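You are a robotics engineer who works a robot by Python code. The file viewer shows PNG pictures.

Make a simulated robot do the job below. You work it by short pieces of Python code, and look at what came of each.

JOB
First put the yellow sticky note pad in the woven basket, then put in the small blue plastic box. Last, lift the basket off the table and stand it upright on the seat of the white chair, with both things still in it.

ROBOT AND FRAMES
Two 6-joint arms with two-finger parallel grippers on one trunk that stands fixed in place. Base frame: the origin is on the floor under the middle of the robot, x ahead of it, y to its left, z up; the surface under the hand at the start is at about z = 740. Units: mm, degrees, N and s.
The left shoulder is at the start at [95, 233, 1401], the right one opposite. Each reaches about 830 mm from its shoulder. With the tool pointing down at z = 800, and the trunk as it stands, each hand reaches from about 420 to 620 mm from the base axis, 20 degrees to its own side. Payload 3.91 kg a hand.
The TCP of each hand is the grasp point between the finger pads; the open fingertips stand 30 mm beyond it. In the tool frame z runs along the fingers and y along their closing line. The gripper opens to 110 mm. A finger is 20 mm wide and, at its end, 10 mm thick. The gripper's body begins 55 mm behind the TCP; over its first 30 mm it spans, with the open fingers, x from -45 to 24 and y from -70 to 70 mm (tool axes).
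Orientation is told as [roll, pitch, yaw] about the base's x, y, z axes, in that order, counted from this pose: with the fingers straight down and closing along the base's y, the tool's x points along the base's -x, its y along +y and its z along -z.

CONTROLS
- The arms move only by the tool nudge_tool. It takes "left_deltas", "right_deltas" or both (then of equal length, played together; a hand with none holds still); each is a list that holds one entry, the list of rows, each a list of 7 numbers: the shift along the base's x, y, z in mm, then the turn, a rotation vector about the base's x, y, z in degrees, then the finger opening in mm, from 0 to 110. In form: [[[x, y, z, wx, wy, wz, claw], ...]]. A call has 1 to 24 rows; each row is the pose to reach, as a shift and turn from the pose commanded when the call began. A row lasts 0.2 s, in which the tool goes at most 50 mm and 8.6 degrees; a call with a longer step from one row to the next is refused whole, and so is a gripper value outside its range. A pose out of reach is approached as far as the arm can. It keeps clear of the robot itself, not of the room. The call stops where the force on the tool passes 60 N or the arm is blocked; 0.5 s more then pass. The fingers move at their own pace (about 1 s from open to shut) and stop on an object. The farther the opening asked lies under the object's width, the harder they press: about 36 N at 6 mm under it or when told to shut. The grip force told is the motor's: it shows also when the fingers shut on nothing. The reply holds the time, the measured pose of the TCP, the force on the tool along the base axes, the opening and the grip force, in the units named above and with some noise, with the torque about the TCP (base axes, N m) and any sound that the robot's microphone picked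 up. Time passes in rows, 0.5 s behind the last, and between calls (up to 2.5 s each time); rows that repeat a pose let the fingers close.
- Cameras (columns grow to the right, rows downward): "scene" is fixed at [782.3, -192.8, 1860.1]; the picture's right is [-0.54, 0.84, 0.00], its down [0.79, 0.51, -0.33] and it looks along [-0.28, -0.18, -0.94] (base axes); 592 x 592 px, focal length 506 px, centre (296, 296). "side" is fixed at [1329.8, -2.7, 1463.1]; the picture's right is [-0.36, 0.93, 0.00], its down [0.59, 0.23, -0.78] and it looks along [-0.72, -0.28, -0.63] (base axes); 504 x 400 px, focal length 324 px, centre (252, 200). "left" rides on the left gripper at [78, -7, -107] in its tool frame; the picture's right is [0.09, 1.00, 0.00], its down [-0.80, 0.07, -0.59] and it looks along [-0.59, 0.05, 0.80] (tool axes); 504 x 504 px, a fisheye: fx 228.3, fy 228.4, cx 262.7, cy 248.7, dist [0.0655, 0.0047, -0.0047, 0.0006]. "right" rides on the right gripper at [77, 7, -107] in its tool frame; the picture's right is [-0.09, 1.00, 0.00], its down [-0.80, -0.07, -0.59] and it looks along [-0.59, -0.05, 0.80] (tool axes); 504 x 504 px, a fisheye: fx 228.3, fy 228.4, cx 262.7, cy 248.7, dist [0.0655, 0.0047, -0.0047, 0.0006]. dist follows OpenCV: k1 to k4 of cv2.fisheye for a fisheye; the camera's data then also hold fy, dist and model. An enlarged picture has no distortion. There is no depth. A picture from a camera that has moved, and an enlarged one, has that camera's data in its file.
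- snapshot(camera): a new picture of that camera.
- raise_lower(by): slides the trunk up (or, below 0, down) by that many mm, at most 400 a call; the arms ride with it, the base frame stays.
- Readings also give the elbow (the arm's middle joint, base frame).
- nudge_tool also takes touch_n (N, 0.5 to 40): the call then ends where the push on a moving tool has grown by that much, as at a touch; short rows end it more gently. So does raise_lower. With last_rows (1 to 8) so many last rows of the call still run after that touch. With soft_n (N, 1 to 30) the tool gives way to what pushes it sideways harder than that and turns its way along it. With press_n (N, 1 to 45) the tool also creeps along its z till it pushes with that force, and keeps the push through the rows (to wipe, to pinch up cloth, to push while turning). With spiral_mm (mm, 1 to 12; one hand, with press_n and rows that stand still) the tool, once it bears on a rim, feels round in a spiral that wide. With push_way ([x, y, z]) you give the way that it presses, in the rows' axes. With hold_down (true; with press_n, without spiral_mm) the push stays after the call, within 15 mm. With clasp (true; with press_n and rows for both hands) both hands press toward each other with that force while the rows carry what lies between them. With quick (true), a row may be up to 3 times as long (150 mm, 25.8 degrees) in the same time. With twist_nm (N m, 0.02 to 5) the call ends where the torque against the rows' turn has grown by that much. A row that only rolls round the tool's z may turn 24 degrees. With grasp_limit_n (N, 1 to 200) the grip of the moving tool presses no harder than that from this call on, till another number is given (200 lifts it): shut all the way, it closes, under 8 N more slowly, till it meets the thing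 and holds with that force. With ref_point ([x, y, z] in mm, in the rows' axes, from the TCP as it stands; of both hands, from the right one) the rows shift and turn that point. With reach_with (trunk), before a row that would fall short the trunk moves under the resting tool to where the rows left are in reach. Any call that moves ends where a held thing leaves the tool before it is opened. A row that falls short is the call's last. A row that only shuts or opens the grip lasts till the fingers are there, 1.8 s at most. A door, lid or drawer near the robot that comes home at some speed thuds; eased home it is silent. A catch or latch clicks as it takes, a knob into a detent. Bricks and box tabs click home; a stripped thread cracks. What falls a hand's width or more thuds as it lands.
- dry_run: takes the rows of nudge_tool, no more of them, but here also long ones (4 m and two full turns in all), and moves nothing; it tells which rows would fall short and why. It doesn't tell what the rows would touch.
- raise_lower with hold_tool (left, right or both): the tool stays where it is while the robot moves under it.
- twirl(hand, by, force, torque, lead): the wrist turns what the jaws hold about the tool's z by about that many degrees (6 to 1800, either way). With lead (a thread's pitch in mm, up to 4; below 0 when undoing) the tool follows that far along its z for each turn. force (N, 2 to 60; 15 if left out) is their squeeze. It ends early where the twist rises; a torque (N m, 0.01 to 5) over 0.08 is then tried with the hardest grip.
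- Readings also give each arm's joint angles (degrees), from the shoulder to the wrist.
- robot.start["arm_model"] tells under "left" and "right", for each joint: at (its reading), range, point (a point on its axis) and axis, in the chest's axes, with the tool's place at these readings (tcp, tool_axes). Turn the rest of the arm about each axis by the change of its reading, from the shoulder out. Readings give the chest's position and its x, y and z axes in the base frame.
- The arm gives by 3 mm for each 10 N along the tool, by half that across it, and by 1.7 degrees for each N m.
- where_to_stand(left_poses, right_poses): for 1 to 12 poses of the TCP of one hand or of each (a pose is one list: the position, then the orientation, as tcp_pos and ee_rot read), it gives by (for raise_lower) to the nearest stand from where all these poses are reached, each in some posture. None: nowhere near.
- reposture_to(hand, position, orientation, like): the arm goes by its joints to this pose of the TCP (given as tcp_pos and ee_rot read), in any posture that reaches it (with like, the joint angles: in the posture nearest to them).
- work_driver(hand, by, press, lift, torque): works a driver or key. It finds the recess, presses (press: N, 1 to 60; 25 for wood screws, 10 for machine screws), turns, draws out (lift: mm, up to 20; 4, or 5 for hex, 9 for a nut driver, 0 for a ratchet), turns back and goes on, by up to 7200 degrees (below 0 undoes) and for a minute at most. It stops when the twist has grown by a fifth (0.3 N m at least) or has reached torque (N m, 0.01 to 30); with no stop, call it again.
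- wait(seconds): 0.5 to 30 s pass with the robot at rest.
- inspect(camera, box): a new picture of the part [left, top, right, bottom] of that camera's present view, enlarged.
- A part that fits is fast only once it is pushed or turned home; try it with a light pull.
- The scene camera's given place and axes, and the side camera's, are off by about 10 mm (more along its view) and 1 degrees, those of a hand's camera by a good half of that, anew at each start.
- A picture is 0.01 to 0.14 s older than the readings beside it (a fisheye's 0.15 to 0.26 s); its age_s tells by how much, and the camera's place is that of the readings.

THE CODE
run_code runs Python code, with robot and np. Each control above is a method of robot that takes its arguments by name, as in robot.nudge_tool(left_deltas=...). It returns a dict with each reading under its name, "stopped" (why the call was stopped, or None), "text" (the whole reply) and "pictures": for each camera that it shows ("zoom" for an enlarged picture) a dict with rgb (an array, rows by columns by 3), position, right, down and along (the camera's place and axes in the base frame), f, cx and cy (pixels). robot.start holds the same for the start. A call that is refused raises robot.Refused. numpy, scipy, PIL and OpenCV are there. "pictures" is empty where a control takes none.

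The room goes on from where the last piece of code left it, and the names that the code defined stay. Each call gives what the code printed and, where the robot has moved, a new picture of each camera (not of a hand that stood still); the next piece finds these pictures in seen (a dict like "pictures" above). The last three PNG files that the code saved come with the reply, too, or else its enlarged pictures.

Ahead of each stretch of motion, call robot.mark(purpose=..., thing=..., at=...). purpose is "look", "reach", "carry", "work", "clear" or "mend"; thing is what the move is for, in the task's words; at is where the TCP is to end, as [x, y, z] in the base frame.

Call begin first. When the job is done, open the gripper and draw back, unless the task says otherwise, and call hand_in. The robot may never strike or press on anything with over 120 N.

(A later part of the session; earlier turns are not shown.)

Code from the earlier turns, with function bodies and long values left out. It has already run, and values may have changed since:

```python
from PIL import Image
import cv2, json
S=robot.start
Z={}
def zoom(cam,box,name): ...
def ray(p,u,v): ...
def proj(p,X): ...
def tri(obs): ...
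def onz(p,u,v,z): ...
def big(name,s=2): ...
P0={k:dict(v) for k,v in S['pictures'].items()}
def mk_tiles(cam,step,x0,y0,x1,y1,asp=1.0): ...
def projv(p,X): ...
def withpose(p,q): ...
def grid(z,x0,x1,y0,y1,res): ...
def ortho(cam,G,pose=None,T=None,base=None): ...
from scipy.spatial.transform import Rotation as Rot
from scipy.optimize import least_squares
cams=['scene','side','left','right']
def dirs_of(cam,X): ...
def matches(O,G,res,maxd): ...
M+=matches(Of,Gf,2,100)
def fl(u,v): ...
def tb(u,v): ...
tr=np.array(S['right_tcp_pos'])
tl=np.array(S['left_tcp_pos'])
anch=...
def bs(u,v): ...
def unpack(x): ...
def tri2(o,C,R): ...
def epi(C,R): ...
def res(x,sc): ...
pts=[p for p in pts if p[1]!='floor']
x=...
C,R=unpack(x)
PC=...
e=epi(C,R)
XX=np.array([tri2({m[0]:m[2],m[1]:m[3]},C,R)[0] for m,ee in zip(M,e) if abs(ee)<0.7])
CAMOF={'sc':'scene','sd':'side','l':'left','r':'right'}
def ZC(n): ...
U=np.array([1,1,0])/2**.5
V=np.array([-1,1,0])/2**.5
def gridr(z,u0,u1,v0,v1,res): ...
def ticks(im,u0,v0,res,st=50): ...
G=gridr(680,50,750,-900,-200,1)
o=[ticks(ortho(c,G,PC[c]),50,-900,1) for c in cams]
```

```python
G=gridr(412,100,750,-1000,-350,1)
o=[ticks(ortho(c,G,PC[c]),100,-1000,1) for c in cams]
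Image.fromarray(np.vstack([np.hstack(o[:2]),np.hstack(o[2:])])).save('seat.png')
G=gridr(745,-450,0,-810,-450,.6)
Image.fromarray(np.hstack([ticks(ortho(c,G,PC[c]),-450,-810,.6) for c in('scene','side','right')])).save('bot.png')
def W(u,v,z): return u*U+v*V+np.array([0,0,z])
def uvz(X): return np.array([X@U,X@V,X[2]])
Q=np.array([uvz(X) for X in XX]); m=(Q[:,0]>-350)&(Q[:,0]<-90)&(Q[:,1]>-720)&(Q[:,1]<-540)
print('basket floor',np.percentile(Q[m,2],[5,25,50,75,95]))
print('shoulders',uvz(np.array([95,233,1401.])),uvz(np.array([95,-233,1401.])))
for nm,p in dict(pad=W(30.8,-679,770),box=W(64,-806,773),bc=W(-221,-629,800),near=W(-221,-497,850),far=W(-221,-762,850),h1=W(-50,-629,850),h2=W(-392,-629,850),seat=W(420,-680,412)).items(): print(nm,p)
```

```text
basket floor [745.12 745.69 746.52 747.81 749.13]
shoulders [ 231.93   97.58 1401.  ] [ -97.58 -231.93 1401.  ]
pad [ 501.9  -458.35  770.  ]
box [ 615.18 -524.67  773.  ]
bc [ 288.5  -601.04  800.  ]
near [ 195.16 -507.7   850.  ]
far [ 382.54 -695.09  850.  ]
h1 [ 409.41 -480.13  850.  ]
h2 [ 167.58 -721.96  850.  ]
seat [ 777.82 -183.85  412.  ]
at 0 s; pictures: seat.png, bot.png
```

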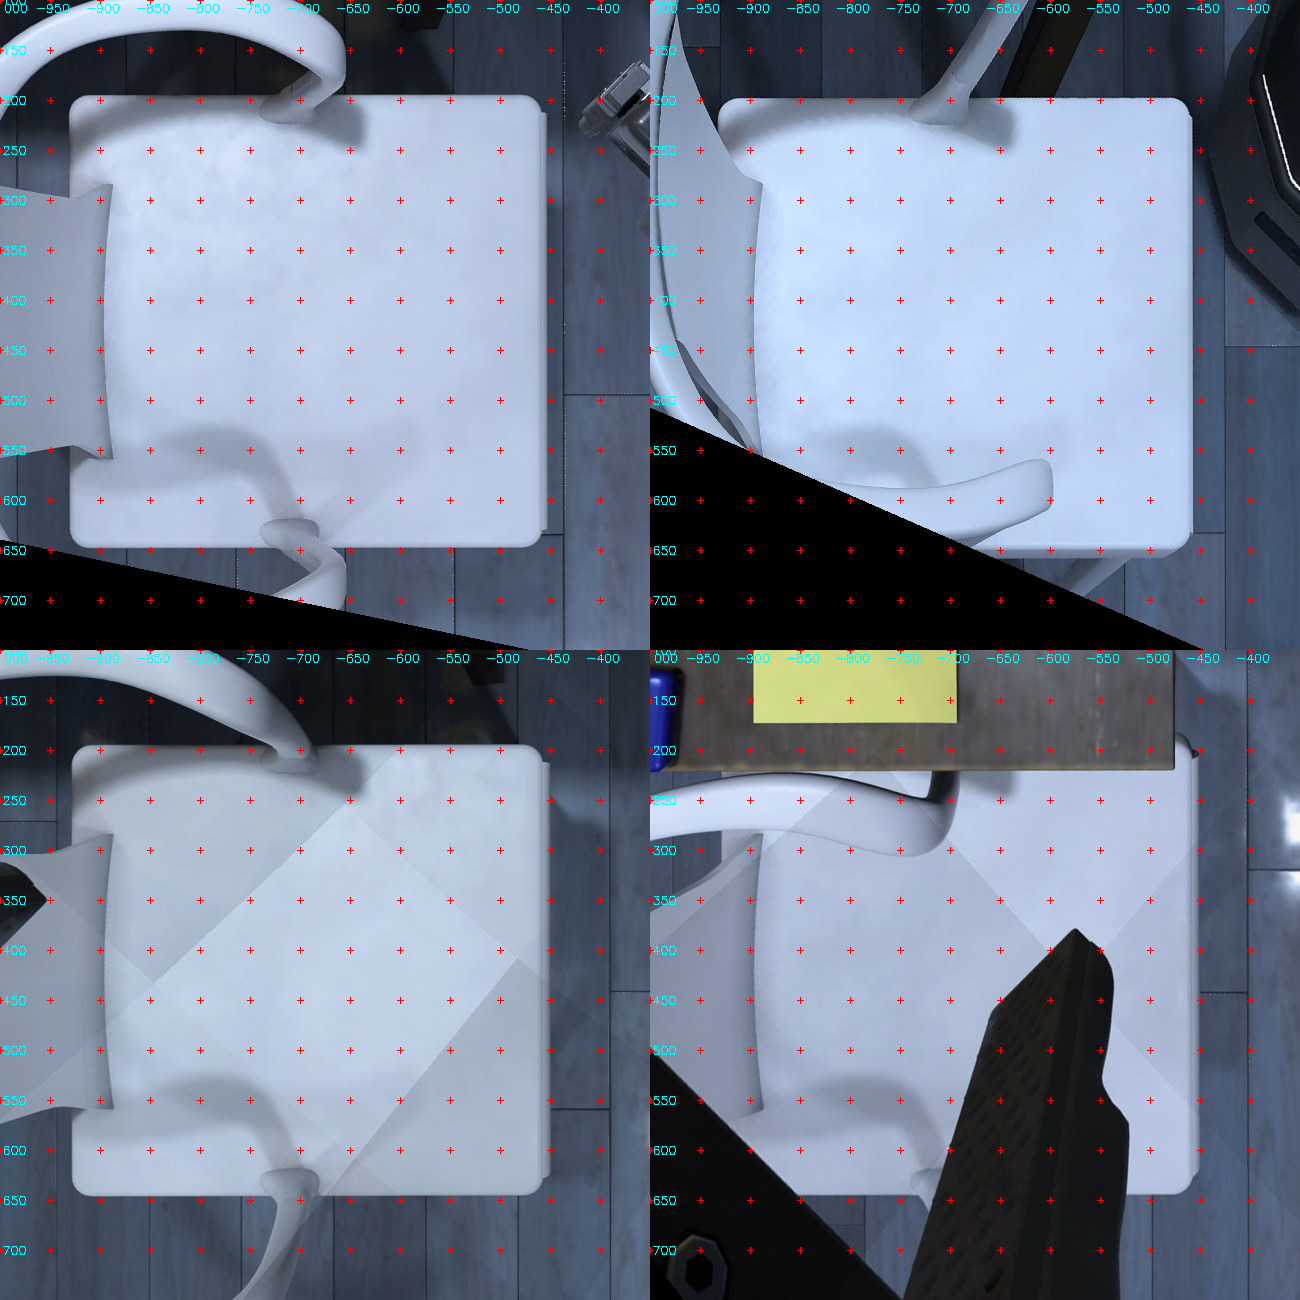

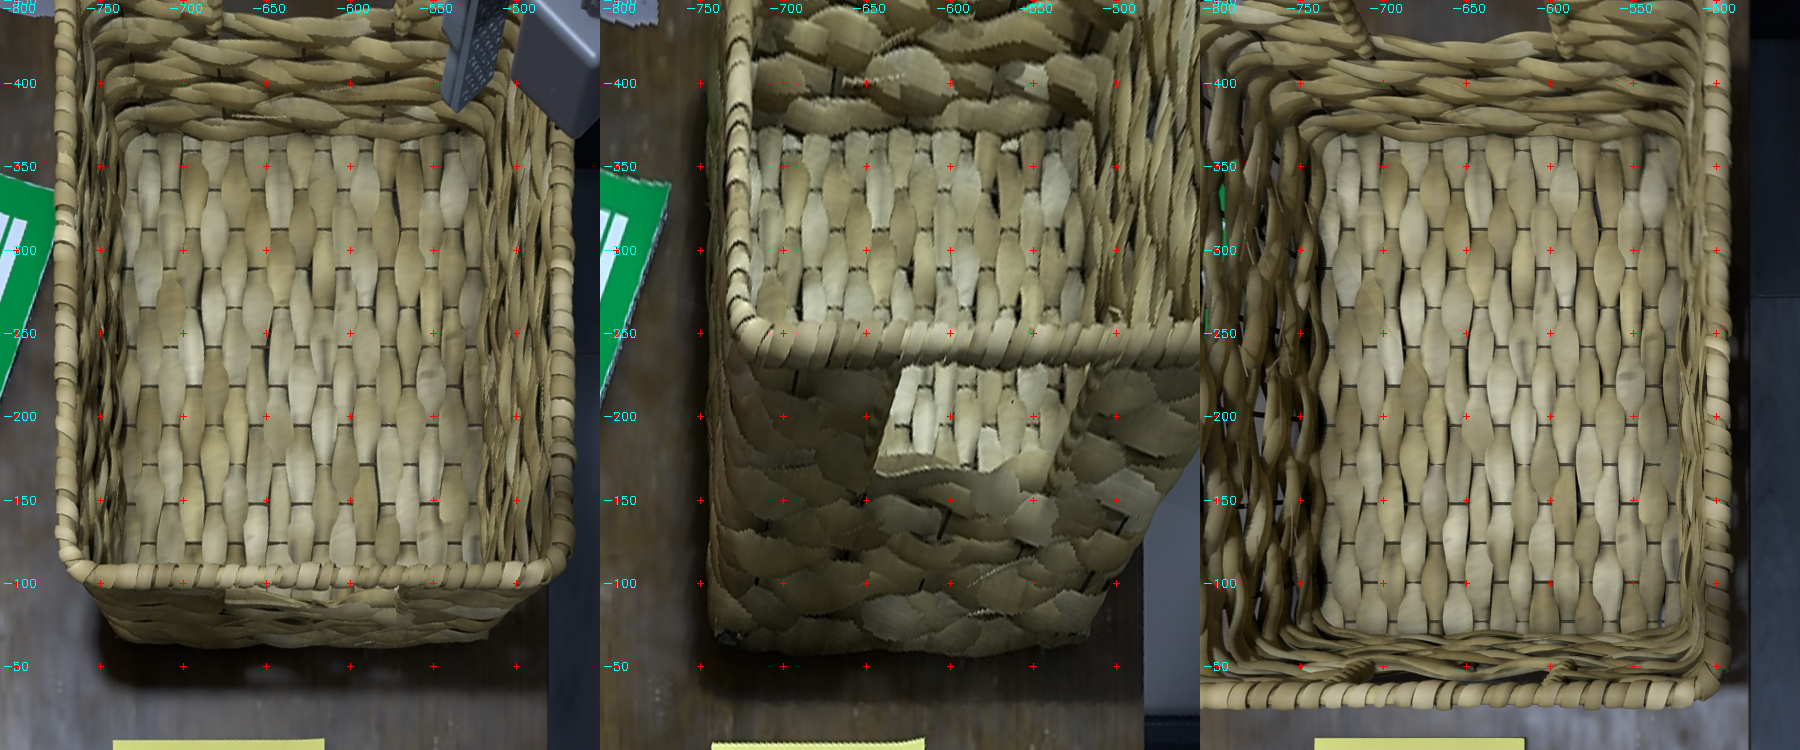

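```python
AM=S['arm_model'];CH=np.array(S['chest position']);CA=np.array(S['chest axes']).T
def fk(h,q,dz=0):
    m=AM[h];Rr=np.eye(3);t=np.zeros(3);P=[]
    for i in range(7):
        p=np.array(m['point'][i]);a=np.array(m['axis'][i]);P.append(Rr@p+t)
        if np.linalg.norm(a)<.5: continue
        Ri=Rot.from_rotvec(a/np.linalg.norm(a)*np.radians(q[i]-m['at'][i])).as_matrix()
        t=Rr@(p-Ri@p)+t;Rr=Rr@Ri
    tcp=Rr@np.array(m['tcp'])+t;T=Rr@np.array(m['tool_axes']).T
    o=CH+[0,0,dz]
    return CA@tcp+o,CA@T,np.array([CA@p+o for p in P])
R0=np.diag([-1.,1,-1])
def RT(rpy): return Rot.from_euler('xyz',rpy,degrees=True).as_matrix()@R0
def RPY(T): return Rot.from_matrix(T@R0.T).as_euler('xyz',degrees=True)
idx=[0,1,3,4,5,6]
def ik(h,p,T,q0,dz=0):
    rg=np.array(AM[h]['range'])[idx]
    def f(x):
        q=np.zeros(7);q[idx]=x;a,B,_=fk(h,q,dz)
        return np.r_[a-p,Rot.from_matrix(B@T.T).as_rotvec()*300]
    s=least_squares(f,np.clip(np.array(q0)[idx],rg[:,0]+.01,rg[:,1]-.01),bounds=(rg[:,0],rg[:,1]))
    q=np.zeros(7);q[idx]=s.x;return q,np.linalg.norm(s.fun)
for h in('left','right'): print(fk(h,AM[h]['at'])[0],fk(h,AM[h]['at'])[2][[1,3,5]])
def track(h,way,q0,n=8):
    q=np.array(q0,float)
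    for (p0,T0,d0,_),(p1,T1,d1,nm) in zip(way[:-1],way[1:]):
        rv=Rot.from_matrix(T1@T0.T).as_rotvec();em=0
        for s in np.linspace(0,1,n+1)[1:]:
            q,e=ik(h,p0+(p1-p0)*s,Rot.from_rotvec(rv*s).as_matrix()@T0,q,d0+(d1-d0)*s);em=max(em,e)
        P=fk(h,q,d1)[2];print(f'{nm:8s} err {em:.1f} q',q.round(0),'elbow uvz',uvz(P[3]).round(0),'wrist',uvz(P[5]).round(0))
    return q
Tp=RT([0,0,-45]);Tb=RT([0,0,40.5]);Tb2=RT([0,0,-49.5])
Tk=Rot.from_rotvec(U*np.radians(-11)).as_matrix()@RT([0,0,45]);print(uvz(Tk[:,2]),RPY(Tk))
for dz in(-100,-200):
  print('dz',dz)
  way=[(tr,RT([0,0,0]),0,''),(tr+[0,0,dz],RT([0,0,0]),dz,'low'),(W(31,-679,920),Tp,dz,'abovepad'),(W(31,-679,770),Tp,dz,'pad'),(W(31,-679,930),Tp,dz,'up'),(W(-200,-629,930),Tp,dz,'overb'),(W(-200,-629,780),Tp,dz,'inb'),(W(-200,-629,930),Tp,dz,'overb'),
  (W(64,-806,900),Tb,dz,'abovebox'),(W(64,-806,773),Tb,dz,'box'),(W(64,-806,930),Tb,dz,'abovebox'),(W(-150,-629,930),Tb,dz,'overb'),(W(-150,-629,780),Tb,dz,'inb'),(W(-220,-497,930),Tk,dz,'overrim'),(W(-220,-503,825),Tk,dz,'rim'),(W(-220,-503,900),Tk,dz,'lift'),(W(421,-520,900),Tk,dz,'overseat'),(W(421,-520,495),Tk,dz-300,'seat')]
  track('right',way,S['right_joint angles'])
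print(robot.where_to_stand(right_poses=[list(W(31,-679,768))+[0,0,-45],list(W(64,-806,770))+[0,0,40.5],list(W(-250,-629,775))+[0,0,-45]])['text'])
print(robot.where_to_stand(right_poses=[list(W(421,-530,490))+list(RPY(Tk))])['text'])
```

```text
[ 594.37  -97.12 1098.54] [[  95.13  232.88 1400.59]
 [ 350.51   54.51 1239.71]
 [ 593.91  -96.73 1288.55]]
[ 342.29 -424.44 1181.04] [[  70.71 -234.21 1394.12]
 [ 165.36 -512.93 1584.4 ]
 [ 341.63 -424.05 1371.05]]
[ 0.   -0.19 -0.98] [-11.   0.  45.]
dz -100
low      err 0.0 q [-33. 131.   0. 124. 107. -40.  31.] elbow uvz [-235. -481. 1489.] wrist [ -57. -547. 1269.]
abovepad err 126.4 q [-63. 147.   0. 102. 164. -12.  18.] elbow uvz [-123. -527. 1451.] wrist [ -76. -629. 1183.]
pad      err 236.6 q [-66. 147.   0. 106. 164.  -5.  18.] elbow uvz [-123. -531. 1441.] wrist [ -85. -603. 1162.]
up       err 219.6 q [-62. 147.   0. 101. 164. -14.  19.] elbow uvz [-124. -526. 1453.] wrist [ -73. -631. 1187.]
overb    err 98.8 q [-66. 124.   0. 100. 125. -19.  34.] elbow uvz [-256. -513. 1412.] wrist [-206. -616. 1145.]
inb      err 164.4 q [-66. 112.   0. 105.  95. -16.  53.] elbow uvz [-320. -483. 1388.] wrist [-250. -568. 1119.]
overb    err 147.3 q [-66. 124.   0. 100. 125. -19.  34.] elbow uvz [-256. -513. 1412.] wrist [-206. -616. 1145.]
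abovebox err 206.6 q [-64. 147.   0.  91. 164. -16. -68.] elbow uvz [-123. -528. 1448.] wrist [ -79. -677. 1202.]
box      err 290.4 q [-66. 147.   0.  96. 164. -10. -68.] elbow uvz [-123. -531. 1441.] wrist [ -85. -651. 1179.]
abovebox err 275.8 q [-62. 147.   0.  90. 164. -19. -68.] elbow uvz [-124. -525. 1454.] wrist [ -74. -684. 1216.]
overb    err 163.2 q [-66. 133.   0. 103. 130. -16. -48.] elbow uvz [-206. -525. 1426.] wrist [-158. -614. 1153.]
inb      err 176.1 q [-66. 122.   0. 108.  98. -13. -25.] elbow uvz [-268. -508. 1408.] wrist [-202. -576. 1134.]
overrim  err 152.2 q [-66. 104.   0. 126.  30. -34.  22.] elbow uvz [-357. -458. 1370.] wrist [-218. -461. 1114.]
rim      err 0.0 q [-40.  56.   0. 112.  39. -59. -30.] elbow uvz [-421. -306. 1147.] wrist [-220. -467. 1012.]
lift     err 0.0 q [-51.  80.   0. 123.  43. -49. -10.] elbow uvz [-424. -380. 1274.] wrist [-220. -467. 1087.]
overseat err 0.0 q [ 54.  -9.   0.  40. -10. -87. -26.] elbow uvz [ 160. -357. 1098.] wrist [ 421. -484. 1087.]
seat     err 15.6 q [ 61.  -9.   0.   7.  -9. -59. -21.] elbow uvz [ 178. -366.  830.] wrist [ 406. -477.  688.]
dz -200
low      err 0.0 q [-33. 131.   0. 124. 107. -40.  31.] elbow uvz [-235. -481. 1389.] wrist [ -57. -547. 1169.]
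abovepad err 77.9 q [-55. 147.   0.  98. 162. -25.  23.] elbow uvz [-128. -511. 1379.] wrist [ -50. -653. 1138.]
pad      err 157.8 q [-66. 147.   0. 103. 164.  -8.  18.] elbow uvz [-123. -531. 1341.] wrist [ -85. -617. 1066.]
up       err 144.7 q [-53. 147.   0.  98. 160. -27.  24.] elbow uvz [-129. -509. 1383.] wrist [ -47. -654. 1145.]
overb    err 50.8 q [-37. 107.   0. 100. 104. -54.  46.] elbow uvz [-337. -472. 1283.] wrist [-185. -647. 1107.]
inb      err 12.9 q [-18.  67.   0.  92.  67. -74.  42.] elbow uvz [-373. -413. 1060.] wrist [-200. -629.  970.]
overb    err 23.4 q [-37. 107.   0. 100. 104. -54.  46.] elbow uvz [-337. -472. 1283.] wrist [-185. -647. 1107.]
abovebox err 157.1 q [-58. 147.   0.  87. 164. -27. -67.] elbow uvz [-126. -517. 1369.] wrist [ -62. -700. 1153.]
box      err 222.2 q [-66. 147.   0.  92. 164. -14. -69.] elbow uvz [-123. -531. 1342.] wrist [ -84. -671. 1091.]
abovebox err 210.7 q [-56. 147.   0.  85. 164. -31. -67.] elbow uvz [-128. -514. 1376.] wrist [ -57. -707. 1171.]
overb    err 116.3 q [-39. 114.   0. 105. 106. -47. -33.] elbow uvz [-308. -482. 1315.] wrist [-150. -629. 1120.]
inb      err 82.7 q [-66. 130.   0. 105. 118. -14. -38.] elbow uvz [-224. -522. 1321.] wrist [-170. -600. 1047.]
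overrim  err 80.5 q [-53. 107.   0. 137.  42. -53.  22.] elbow uvz [-341. -470. 1279.] wrist [-152. -449. 1059.]
rim      err 71.4 q [-62.  99.   0. 125.  37. -36.  12.] elbow uvz [-377. -441. 1255.] wrist [-220. -467. 1012.]
lift     err 59.2 q [-58. 107.   0. 132.  38. -45.  21.] elbow uvz [-342. -469. 1278.] wrist [-175. -461. 1041.]
overseat err 396.2 q [-35. 147.   0. 128.  90.   2.  11.] elbow uvz [-152. -468. 1434.] wrist [ -16. -521. 1183.]
seat     err 433.2 q [-46. 147.   0. 127. 122.  10. -25.] elbow uvz [-137. -493. 1106.] wrist [ -36. -523.  836.]
by: None
by: None
at 0 s; pictures: scene, side
```

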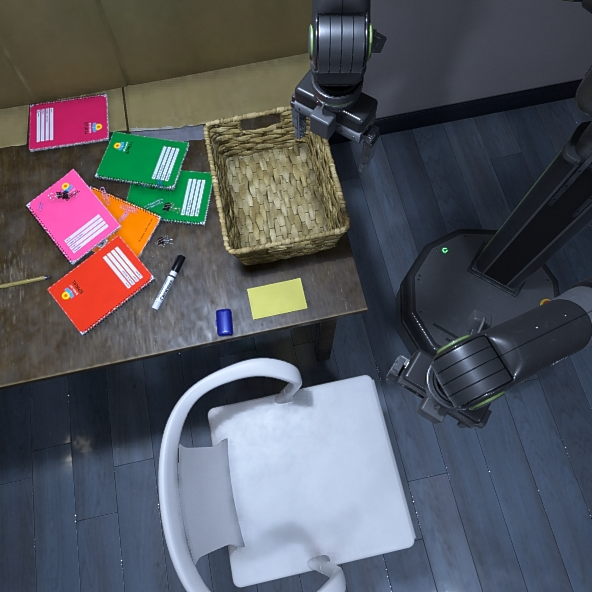

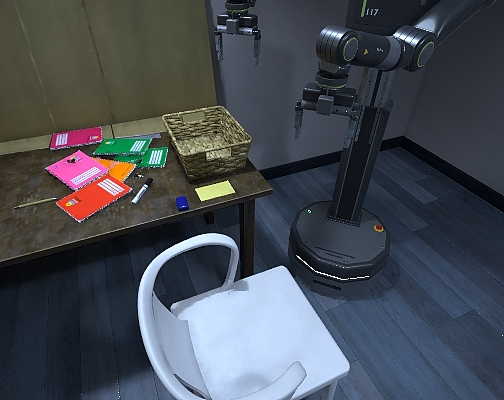

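```python
rng=np.random.default_rng(0)
def ikpos_all(h,p,T,dz,n=10):
    rg=np.array(AM[h]['range']);sol=[]
    seeds=[[-30,130,0,110,110,-45,30],[20,140,0,70,150,-80,30],[0,100,0,80,100,-80,0],[-20,60,0,90,60,-70,0],[20,20,0,70,20,-90,0],[50,-10,0,40,-10,-90,0],[0,10,0,100,10,-100,0]]
    for s in seeds:
        q,e=ik(h,p,T,s,dz)
        if e<1 and not any(np.abs(q-a).max()<2 for a in sol): sol.append(q)
    return sol
keys=dict(pad=(W(31,-679,770),Tp),padup=(W(31,-679,915),Tp),overb=(W(-200,-629,915),Tp),inb=(W(-200,-629,780),Tp),box=(W(64,-806,773),Tb),rim=(W(-220,-503,825),Tk))
for dz in(0,-50,-100,-150,-200,-300,-400,-500):
    print('dz',dz)
    for k,(p,T) in keys.items(): print('  ',k,[list(q[idx].round().astype(int).tolist()) for q in ikpos_all('right',p,T,dz)])
for k,(p,T) in keys.items():
    r=robot.where_to_stand(right_poses=[[float(a) for a in list(p)+list(RPY(T))]]);print(k,r['text'])
```

```text
dz 0
   pad [[34, 24, 15, 28, -54, 22]]
   padup [[19, 32, 68, 31, -90, 38]]
   overb [[-13, 56, 83, 58, -73, 35]]
   inb [[-1, 40, 52, 48, -61, 18]]
   box []
   rim [[-31, 39, 94, 32, -55, -46]]
dz -50
   pad [[24, 27, 45, 27, -72, 31]]
   padup [[20, 35, 76, 34, -98, 42]]
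   overb [[-17, 64, 90, 65, -74, 41]]
   inb [[-7, 45, 66, 50, -67, 25]]
   box []
   rim [[-35, 47, 103, 35, -58, -39]]
dz -100
   pad [[20, 29, 59, 29, -83, 35]]
   padup [[21, 39, 83, 39, -104, 46]]
   overb [[-21, 74, 96, 73, -71, 46]]
   inb [[-11, 51, 77, 54, -71, 31]]
   box []
   rim [[-40, 56, 112, 39, -59, -30]]
dz -150
   pad [[19, 32, 69, 31, -91, 39]]
   padup [[23, 43, 88, 43, -110, 49]]
   overb [[-28, 89, 100, 85, -63, 49]]
   inb [[-14, 58, 85, 60, -74, 37]]
   box []
   rim [[-46, 70, 119, 43, -55, -19]]
dz -200
   pad [[20, 36, 77, 35, -98, 42]]
   padup []
   overb []
   inb [[-18, 67, 92, 67, -74, 42]]
   box [[57, 35, 7, 26, -72, -68]]
   rim [[-62, 99, 125, 37, -36, 12]]
dz -300
   pad [[23, 43, 88, 44, -111, 49]]
   padup []
   overb []
   inb [[-33, 96, 101, 91, -57, 49]]
   box [[48, 40, 41, 30, -97, -58]]
   rim []
dz -400
   pad []
   padup []
   overb []
   inb []
   box [[53, 44, 49, 32, -110, -56]]
   rim []
dz -500
   pad []
   padup []
   overb []
   inb []
   box []
   rim []
pad by: -300.0
padup by: -200.0
overb by: 0.0
inb by: -200.0
box by: None
rim by: 0.0
at 0 s; pictures: scene, side
```

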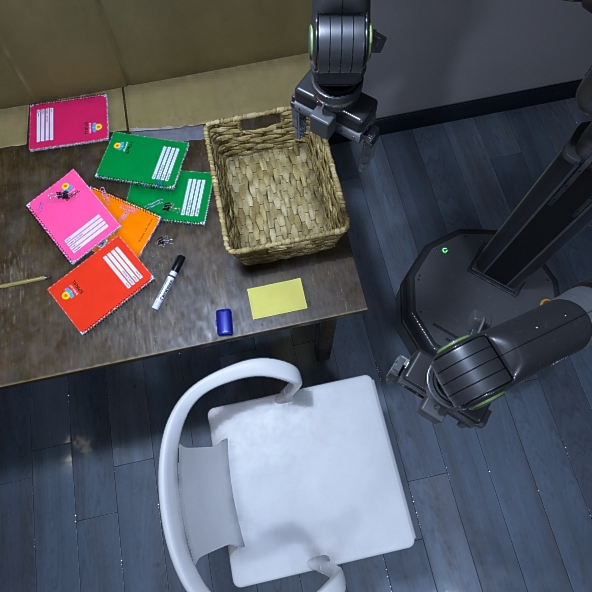

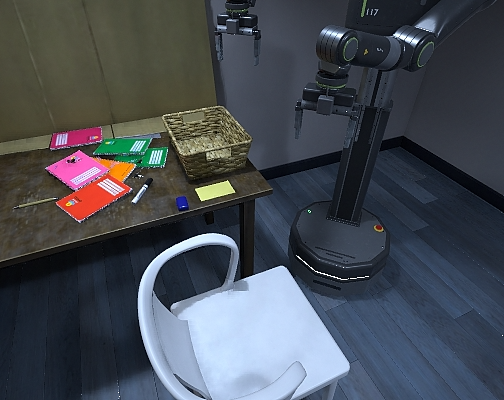

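```python
PF={c:withpose(P0[c],PC[c]) for c in cams}
uu,vv,zz=np.meshgrid(np.arange(110,740,4.),np.arange(-1000,-600,4.),np.arange(430,820,4.),indexing='ij')
Xs=uu[...,None]*U+vv[...,None]*V+zz[...,None]*np.array([0,0,1.])
# elevation views: planes of constant u and v
def gridv(v,u0,u1,z0,z1,res):
    a,b=np.meshgrid(np.arange(u0,u1,res),np.arange(z1,z0,-res));return a[...,None]*U+v*V+b[...,None]*np.array([0,0,1.])
ims=[]
for z in(520,580,620,650):
    G=gridr(z,120,300,-780,-600,.5)
    ims.append(np.hstack([ticks(ortho(c,G,PC[c]),120,-780,.5,20) for c in cams]))
Image.fromarray(np.vstack(ims)).save('post.png')
G=gridr(742,-750,-350,-1000,-350,1)
Image.fromarray(np.vstack([ticks(ortho(c,G,PC[c]),-750,-1000,1) for c in('scene','side','right')])).save('card.png')
```

```text
at 0 s; pictures: post.png, card.png
```

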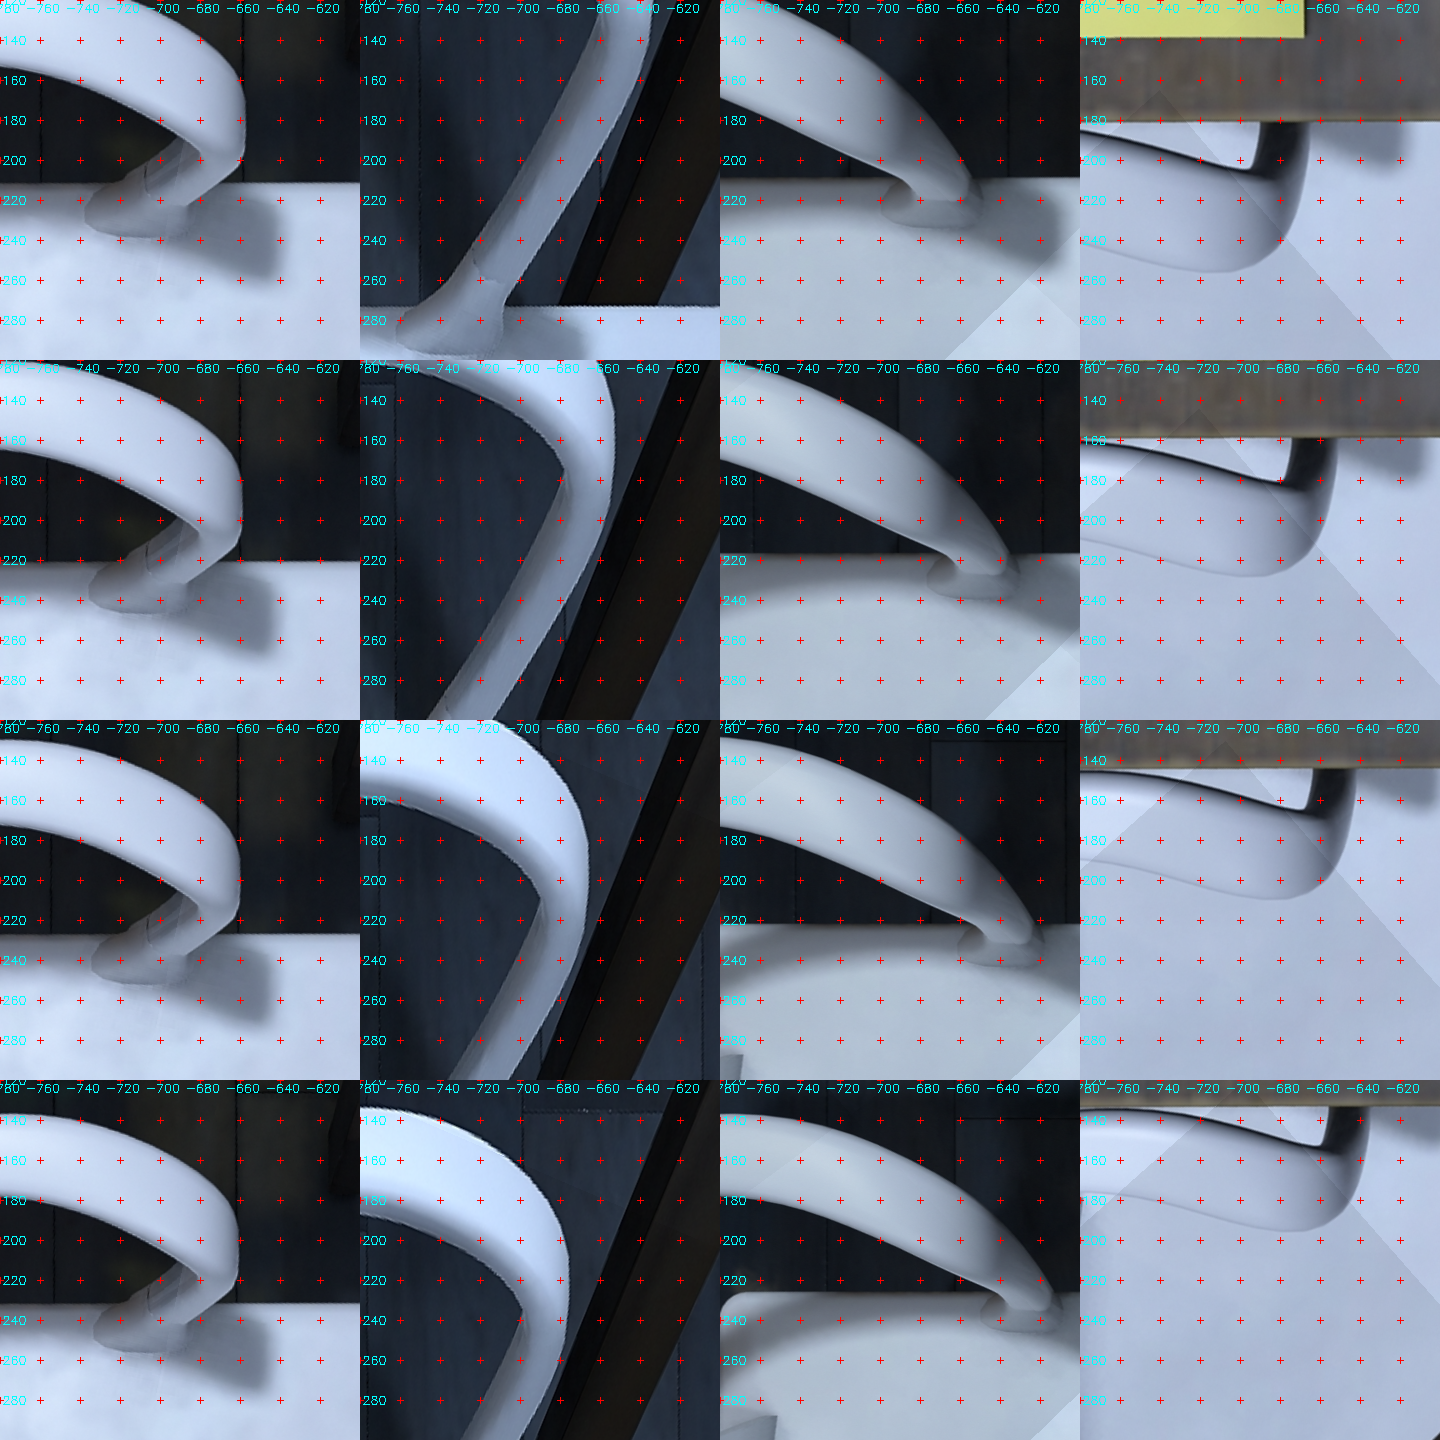

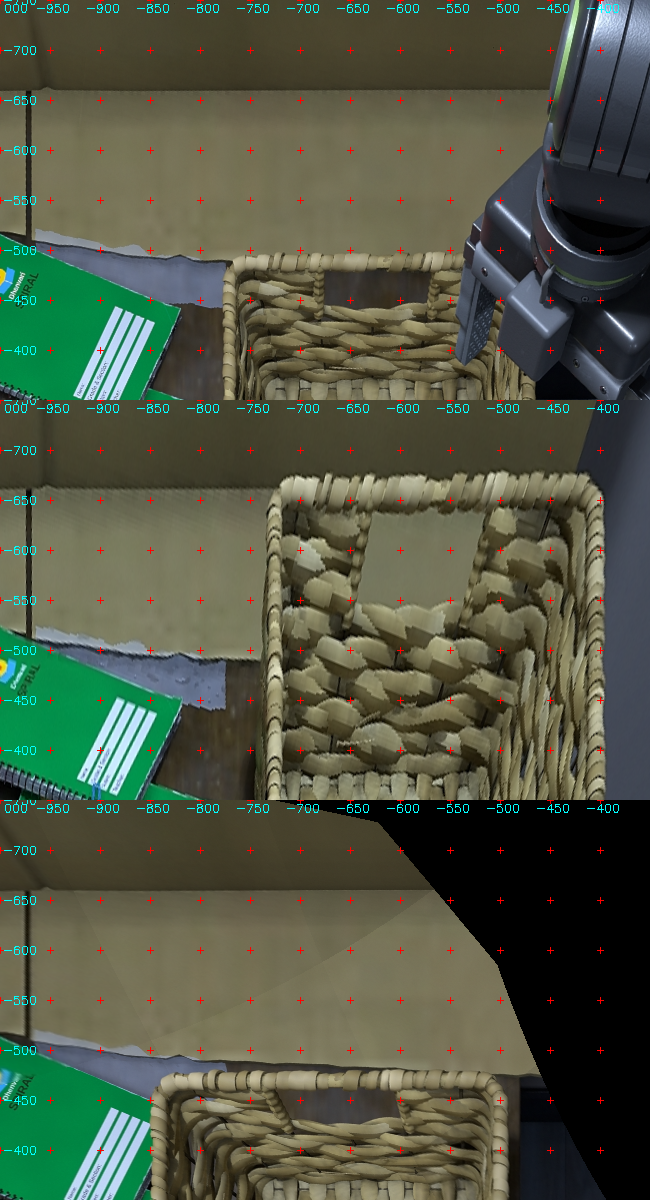

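```python
def rot(ax,deg): return Rot.from_rotvec(np.array(ax,float)*np.radians(deg)).as_matrix()
ZZ=np.array([0,0,1.])
def pose6(p,T): return [float(a) for a in list(p)+list(RPY(T))]
for tilt in(15,20,25,30):
    T=rot(ZZ,-4.5)@rot(U,-tilt)@Tp
    print('box tilt',tilt,[(dz,[q[idx].round().astype(int).tolist() for q in ikpos_all('right',W(64,-796,770),T,dz)]) for dz in(-80,-120,-150)],robot.where_to_stand(right_poses=[pose6(W(64,-796,770),T)])['text'])
g=W(-220,-503,825)-W(-220,-629,739.5)
for yaw,cu,cv in[(0,421,-600),(0,421,-640),(30,400,-600),(60,420,-640),(90,440,-650),(90,421,-650),(90,421,-630)]:
    p=W(cu,cv,410)+rot(ZZ,yaw)@g;T=rot(ZZ,yaw)@Tk
    print('seat',yaw,cu,cv,p,robot.where_to_stand(right_poses=[pose6(p,T)])['text'])
    for dz in(-400,-450,-500,-550,-600):
        for q in ikpos_all('right',p,T,dz):
            P=fk('right',q,dz)[2];print('    ',dz,q[idx].round(),'sh',uvz(P[1]).round(),'el',uvz(P[3]).round(),'wr',uvz(P[5]).round())
```

```text
box tilt 15 [(-80, []), (-120, [[40, 29, 26, 18, -59, 34]]), (-150, [[37, 31, 38, 19, -68, 36]])] by: -400.0
box tilt 20 [(-80, []), (-120, [[36, 28, 35, 14, -59, 38]]), (-150, [[33, 30, 44, 15, -66, 39]])] by: -400.0
box tilt 25 [(-80, [[39, 26, 21, 8, -44, 41]]), (-120, [[32, 28, 40, 9, -57, 42]]), (-150, [[31, 29, 49, 10, -64, 43]])] by: -400.0
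box tilt 30 [(-80, [[34, 25, 28, 2, -43, 47]]), (-120, [[30, 27, 44, 4, -55, 46]]), (-150, [[28, 28, 53, 5, -62, 46]])] by: -400.0
seat 0 421 -600 [632.86 -37.48 495.5 ] by: None
     -450 [ 50. -14.  37. -15. -81. -22.] sh [ -99. -231.  948.] el [ 157. -325.  728.] wr [ 421. -438.  682.]
     -500 [ 49. -14.  49. -15. -91. -25.] sh [ -99. -231.  897.] el [ 155. -320.  674.] wr [ 421. -438.  682.]
     -550 [  50.  -15.   56.  -15. -100.  -27.] sh [ -99. -231.  848.] el [ 160. -321.  630.] wr [ 421. -438.  682.]
     -600 [  53.  -14.   61.  -15. -107.  -28.] sh [ -99. -231.  798.] el [ 168. -327.  592.] wr [ 421. -438.  682.]
seat 0 421 -640 [661.14 -65.76 495.5 ] by: None
     -450 [ 56. -10.  25. -10. -74. -23.] sh [ -98. -231.  949.] el [ 168. -358.  759.] wr [ 421. -478.  682.]
     -500 [ 53. -10.  40. -11. -87. -26.] sh [ -99. -231.  898.] el [ 159. -352.  694.] wr [ 421. -478.  682.]
     -550 [ 54. -10.  49. -11. -96. -27.] sh [ -99. -231.  849.] el [ 161. -353.  647.] wr [ 421. -478.  682.]
     -600 [  56.  -10.   55.  -10. -104.  -28.] sh [ -98. -231.  799.] el [ 167. -358.  608.] wr [ 421. -478.  682.]
seat 30 400 -600 [ 585.4  -108.81  495.5 ] by: -400.0
     -400 [ 30. -10.  61. -12. -80. -63.] sh [-103. -228.  994.] el [  75. -303.  701.] wr [ 319. -459.  682.]
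     -450 [ 31. -10.  70. -12. -90. -64.] sh [-103. -228.  944.] el [  77. -300.  652.] wr [ 319. -460.  682.]
     -500 [ 32. -11.  77. -12. -99. -65.] sh [-103. -229.  894.] el [  85. -303.  608.] wr [ 319. -460.  682.]
     -550 [  35.  -11.   83.  -12. -107.  -66.] sh [-102. -229.  845.] el [  96. -312.  568.] wr [ 319. -460.  682.]
     -600 [  39.  -10.   87.  -11. -115.  -66.] sh [-101. -230.  795.] el [ 110. -325.  532.] wr [ 319. -459.  682.]
seat 60 420 -640 [ 627.83 -188.17  495.5 ] by: -600.0
     -400 [ 36.   2.  52.   6. -76. -99.] sh [-102. -229.  995.] el [  54. -379.  719.] wr [ 280. -559.  682.]
     -450 [ 35.   3.  62.   6. -86. -98.] sh [-102. -229.  945.] el [  51. -380.  668.] wr [ 280. -559.  682.]
     -500 [ 37.   3.  70.   7. -95. -97.] sh [-102. -229.  895.] el [  53. -386.  623.] wr [ 280. -559.  682.]
     -550 [  39.    4.   76.    8. -103.  -95.] sh [-101. -229.  845.] el [  60. -397.  583.] wr [ 280. -559.  682.]
     -600 [  42.    6.   81.   10. -110.  -94.] sh [-101. -230.  796.] el [  68. -411.  548.] wr [ 280. -559.  682.]
seat 90 440 -650 [ 681.65 -237.59  495.5 ] by: -700.0
     -450 [  49.   11.   34.   20.  -75. -135.] sh [ -99. -231.  947.] el [  74. -450.  736.] wr [ 278. -650.  682.]
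     -500 [  48.   12.   47.   20.  -86. -132.] sh [-100. -231.  897.] el [  65. -452.  681.] wr [ 278. -650.  682.]
     -550 [  49.   13.   55.   21.  -94. -130.] sh [ -99. -231.  847.] el [  64. -458.  637.] wr [ 278. -650.  682.]
     -600 [  51.   14.   60.   22. -102. -128.] sh [ -99. -231.  798.] el [  66. -468.  600.] wr [ 278. -650.  682.]
seat 90 421 -650 [ 668.22 -251.02  495.5 ] by: -700.0
     -400 [  50.   11.   23.   22.  -65. -140.] sh [ -99. -231.  998.] el [  75. -451.  788.] wr [ 259. -650.  682.]
     -450 [  45.   12.   42.   20.  -79. -135.] sh [-100. -230.  947.] el [  54. -446.  718.] wr [ 259. -650.  682.]
     -500 [  45.   13.   52.   21.  -89. -132.] sh [-100. -230.  896.] el [  48. -450.  668.] wr [ 259. -650.  682.]
     -550 [  46.   14.   60.   22.  -97. -130.] sh [-100. -230.  847.] el [  47. -459.  625.] wr [ 259. -650.  682.]
     -600 [  48.   16.   64.   24. -104. -127.] sh [ -99. -231.  797.] el [  51. -470.  589.] wr [ 259. -650.  682.]
seat 90 421 -630 [ 654.07 -236.88  495.5 ] by: -600.0
     -400 [  44.   10.   35.   19.  -71. -136.] sh [-100. -230.  996.] el [  60. -433.  759.] wr [ 259. -630.  682.]
     -450 [  42.   10.   49.   19.  -82. -133.] sh [-101. -230.  946.] el [  47. -432.  700.] wr [ 259. -630.  682.]
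     -500 [  42.   12.   58.   20.  -91. -130.] sh [-101. -230.  896.] el [  43. -437.  653.] wr [ 259. -630.  682.]
     -550 [  44.   13.   65.   21.  -99. -128.] sh [-100. -230.  846.] el [  45. -447.  612.] wr [ 259. -630.  682.]
     -600 [  46.   14.   70.   23. -106. -126.] sh [-100. -230.  797.] el [  49. -459.  576.] wr [ 259. -630.  682.]
at 0 s; pictures: scene, side
```

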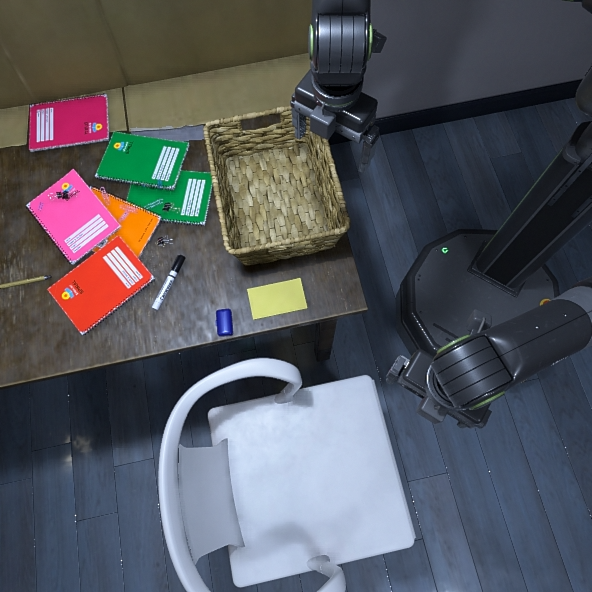

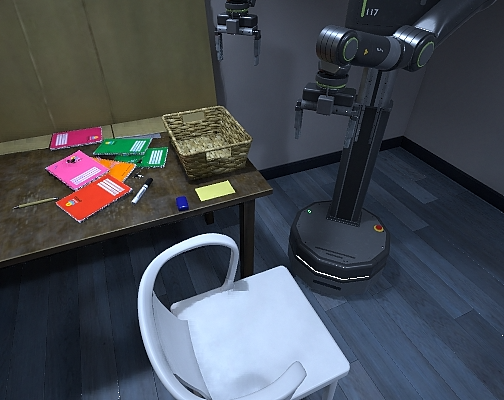

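```python
def row(p0,T0,p,T,w): return [float(a) for a in list(np.array(p)-p0)+list(np.degrees(Rot.from_matrix(T@T0.T).as_rotvec()))+[w]]
Tr0=RT(S['right_ee_rot']);Tl0=RT(S['left_ee_rot'])
pl=np.array([480,330,1030.])
track('left',[(tl,Tl0,0,''),(pl,Tl0,0,'park')],S['left_joint angles'])
for cv in(-610,-640):
    p=W(421,cv,410+490)+g
    r=robot.dry_run(left_deltas=[[row(tl,Tl0,pl,Tl0,110)]*2],right_deltas=[[row(tr,Tr0,tr,Tr0,110),row(tr,Tr0,p,Tk,110)]]);print(r['text'])
q0=np.array(S['right_joint angles'])
for z in(1035,980):
    q1=ikpos_all('right',W(35,-679,z),Tp,0)[0];print(q1)
    for s in np.linspace(0,1,7):
        a,T,P=fk('right',q0+(q1-q0)*s);print(uvz(a).round(),RPY(T).round(),uvz(P[3]).round())
print(robot.dry_run(right_deltas=[[row(tr,Tr0,W(35,-679,1035),Tp,110)]])['text'])
```

```text
park     err 39.2 q [  18.   24.    0.  100.   28. -115.   10.] elbow uvz [ 414.  113. 1096.] wrist [ 577.  -98. 1211.]
left hand would fall short: row 1, 2 (row 1: joint 5 at its end (1 is at the shoulder); short by 345.0 mm and 0.0 degrees; the last pose is in reach with the trunk moved by 50.0 mm; with reach_with the robot looks for a place from which the rows are in reach)
right hand would fall short: row 2 (row 2: joint 2 at its end (1 is at the shoulder); short by 486.0 mm and 43.0 degrees; no clear posture reaches the last pose from here; with reach_with the robot looks for a place from which the rows are in reach)
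left hand would fall short: row 1, 2 (row 1: joint 5 at its end (1 is at the shoulder); short by 345.0 mm and 0.0 degrees; the last pose is in reach with the trunk moved by 50.0 mm; with reach_with the robot looks for a place from which the rows are in reach)
right hand would fall short: row 2 (row 2: joint 2 at its end (1 is at the shoulder); short by 483.0 mm and 43.0 degrees; no clear posture reaches the last pose from here; with reach_with the robot looks for a place from which the rows are in reach)
[  22.01   40.03    0.     84.5    39.85 -107.11   46.93]
[ -58. -542. 1181.] [-0. -0.  0.] [-246. -480. 1584.]
[ -72. -606. 1190.] [-2. -9. -6.] [-312. -475. 1525.]
[ -88. -658. 1184.] [ -3. -15. -14.] [-348. -473. 1446.]
[ -96. -694. 1158.] [ -1. -17. -24.] [-350. -475. 1358.]
[ -82. -712. 1117.] [  1. -15. -34.] [-316. -479. 1273.]
[ -38. -707. 1070.] [  2.  -9. -41.] [-251. -482. 1202.]
[  35. -679. 1035.] [  0.   0. -45.] [-162. -477. 1154.]
[ 20.25  36.05   0.    78.13  35.09 -99.98  43.  ]
[ -58. -542. 1181.] [-0. -0.  0.] [-246. -480. 1584.]
[ -72. -614. 1188.] [ -2. -10.  -6.] [-314. -475. 1522.]
[ -92. -672. 1178.] [ -2. -17. -14.] [-351. -472. 1438.]
[-104. -712. 1144.] [ -0. -19. -25.] [-352. -472. 1346.]
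[ -92. -727. 1089.] [  2. -17. -35.] [-315. -473. 1257.]
[ -45. -717. 1029.] [  2. -10. -42.] [-246. -470. 1184.]
[  35. -679.  980.] [  0.  -0. -45.] [-153. -460. 1136.]
right hand would fall short: row 1 (row 1: joint 2 at its end (1 is at the shoulder); short by 164.0 mm and 34.0 degrees; another posture of the arm reaches the last pose; with reach_with the robot looks for a place from which the rows are in reach)
at 0 s; pictures: scene, side
```

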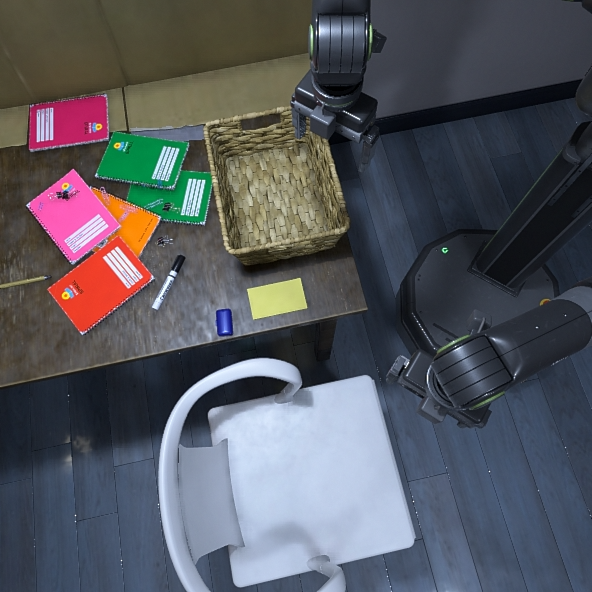

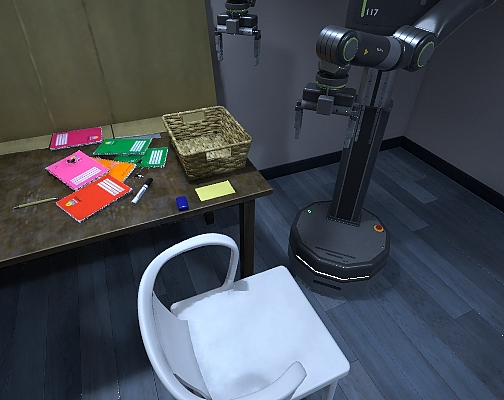

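```python
pl=np.array([560,260,990.])
track('left',[(tl,Tl0,0,''),(pl,Tl0,0,'park')],S['left_joint angles'])
print(robot.dry_run(left_deltas=[[row(tl,Tl0,pl,Tl0,110)]])['text'])
for cv in(-610,-640):
  for d in(470,520):
    p=(W(421,cv,410+d)+g)*[1,-1,1]
    print(cv,d,robot.dry_run(left_deltas=[[row(tl,Tl0,p,RT([11,0,-45]),110)]])['text'])
print(robot.where_to_stand(left_poses=[pose6(pl-[0,0,500],Tl0)],right_poses=[pose6(W(421,-620,410)+g,Tk)])['text'])
```

```text
park     err 0.0 q [  30.   10.    0.   80.   12. -109.    6.] elbow uvz [ 399.    3. 1105.] wrist [ 580. -212. 1180.]
every row is in reach
-610 470 every row is in reach
-610 520 every row is in reach
-640 470 every row is in reach
-640 520 every row is in reach
by: None
at 0 s; pictures: scene, side
```

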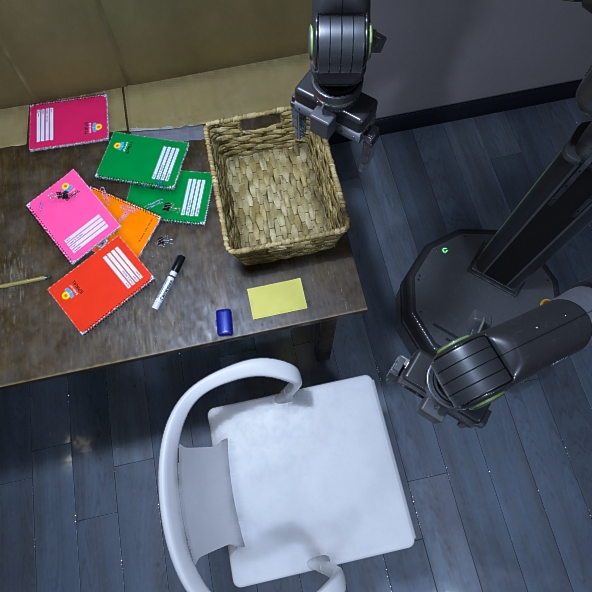

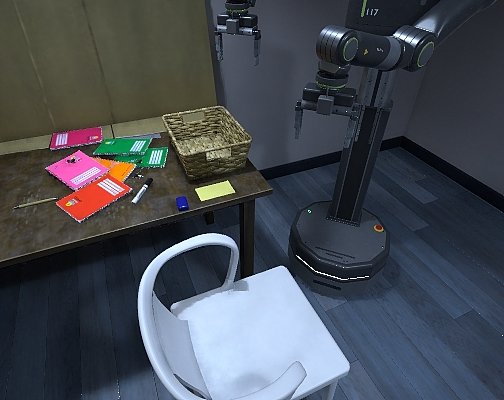

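```python
def L(a): return [float(x) for x in a]
def show(r,h='right'):
    print('stopped',r['stopped'],'t',r['t']);p=np.array(r[h+'_tcp_pos'])
    print(' tcp',p,'uvz',uvz(p),'rot',r[h+'_ee_rot'],'F',r[h+'_ft_force'],'T',r[h+'_torque'],'w',r[h+'_grip_width'],'gf',r[h+'_gripper_force'])
    print(' q',r[h+'_joint angles'],'elbow uvz',uvz(np.array(r[h+'_elbow'])),'chest',r['chest position'],'left',r['left_tcp_pos'])
robot.mark(purpose='reach',thing='yellow sticky note pad',at=L(W(31,-679,770)))
r=robot.reposture_to(hand='right',position=L(W(35,-679,1035)),orientation=[0,0,-45],like=[22,40,0,84.5,40,-107,47]);show(r)
if not r['stopped']:
    r=robot.raise_lower(by=-120);show(r)
print(r['text'])
```

```text
stopped None t 4.2
 tcp [ 506.  -455.5 1034.7] uvz [  35.71 -679.88 1034.7 ] rot [0.0, 0.2, -44.8] F [0.5, -0.4, 0.3] T [-0.02, -0.01, 0.02] w 110.0 gf 0.1
 q [21.3, 40.5, 0.0, 86.5, 40.7, -107.8, 47.9] elbow uvz [-168.08 -474.82 1151.1 ] chest [6.1, -4.3, 1391.3] left [598.6, -99.3, 1096.2]
stopped None t 6.2
 tcp [ 505.7 -455.2  916. ] uvz [  35.71 -679.46  916.  ] rot [0.1, 0.2, -44.8] F [-0.2, -0.8, 1.0] T [0.0, -0.03, -0.03] w 110.0 gf 0.1
 q [21.4, 40.5, 0.0, 86.3, 40.7, -107.8, 47.9] elbow uvz [-164.26 -476.8  1035.3 ] chest [5.0, -3.0, 1272.4] left [598.8, -100.8, 978.5]
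t: 6.2
left_tcp_pos: [598.8, -100.8, 978.5]
left_ee_rot: [0.1, 0.1, 0.2]
left_ft_force: [0.0, -0.4, -1.1]
left_torque: [0.03, -0.01, -0.03]
left_grip_width: 110.0
left_gripper_force: 0.1
left_joint angles: [62.5, -23.1, 0.0, 44.3, -4.5, -103.7, 31.8]
left_elbow: [348.4, 55.2, 1120.1]
right_tcp_pos: [505.7, -455.2, 916.0]
right_ee_rot: [0.1, 0.2, -44.8]
right_ft_force: [-0.2, -0.8, 1.0]
right_torque: [0.0, -0.03, -0.03]
right_grip_width: 110.0
right_gripper_force: 0.1
right_joint angles: [21.4, 40.5, 0.0, 86.3, 40.7, -107.8, 47.9]
right_elbow: [221.0, -453.3, 1035.3]
trunk travel left (down, up): [-767.0, 173.0]
chest position: [5.0, -3.0, 1272.4]
chest axes: [[1.0, 0.0, -0.0043], [0.0, 1.0, 0.0025], [0.0043, -0.0025, 1.0]]
at 6 s; pictures: scene, right, left, side
```

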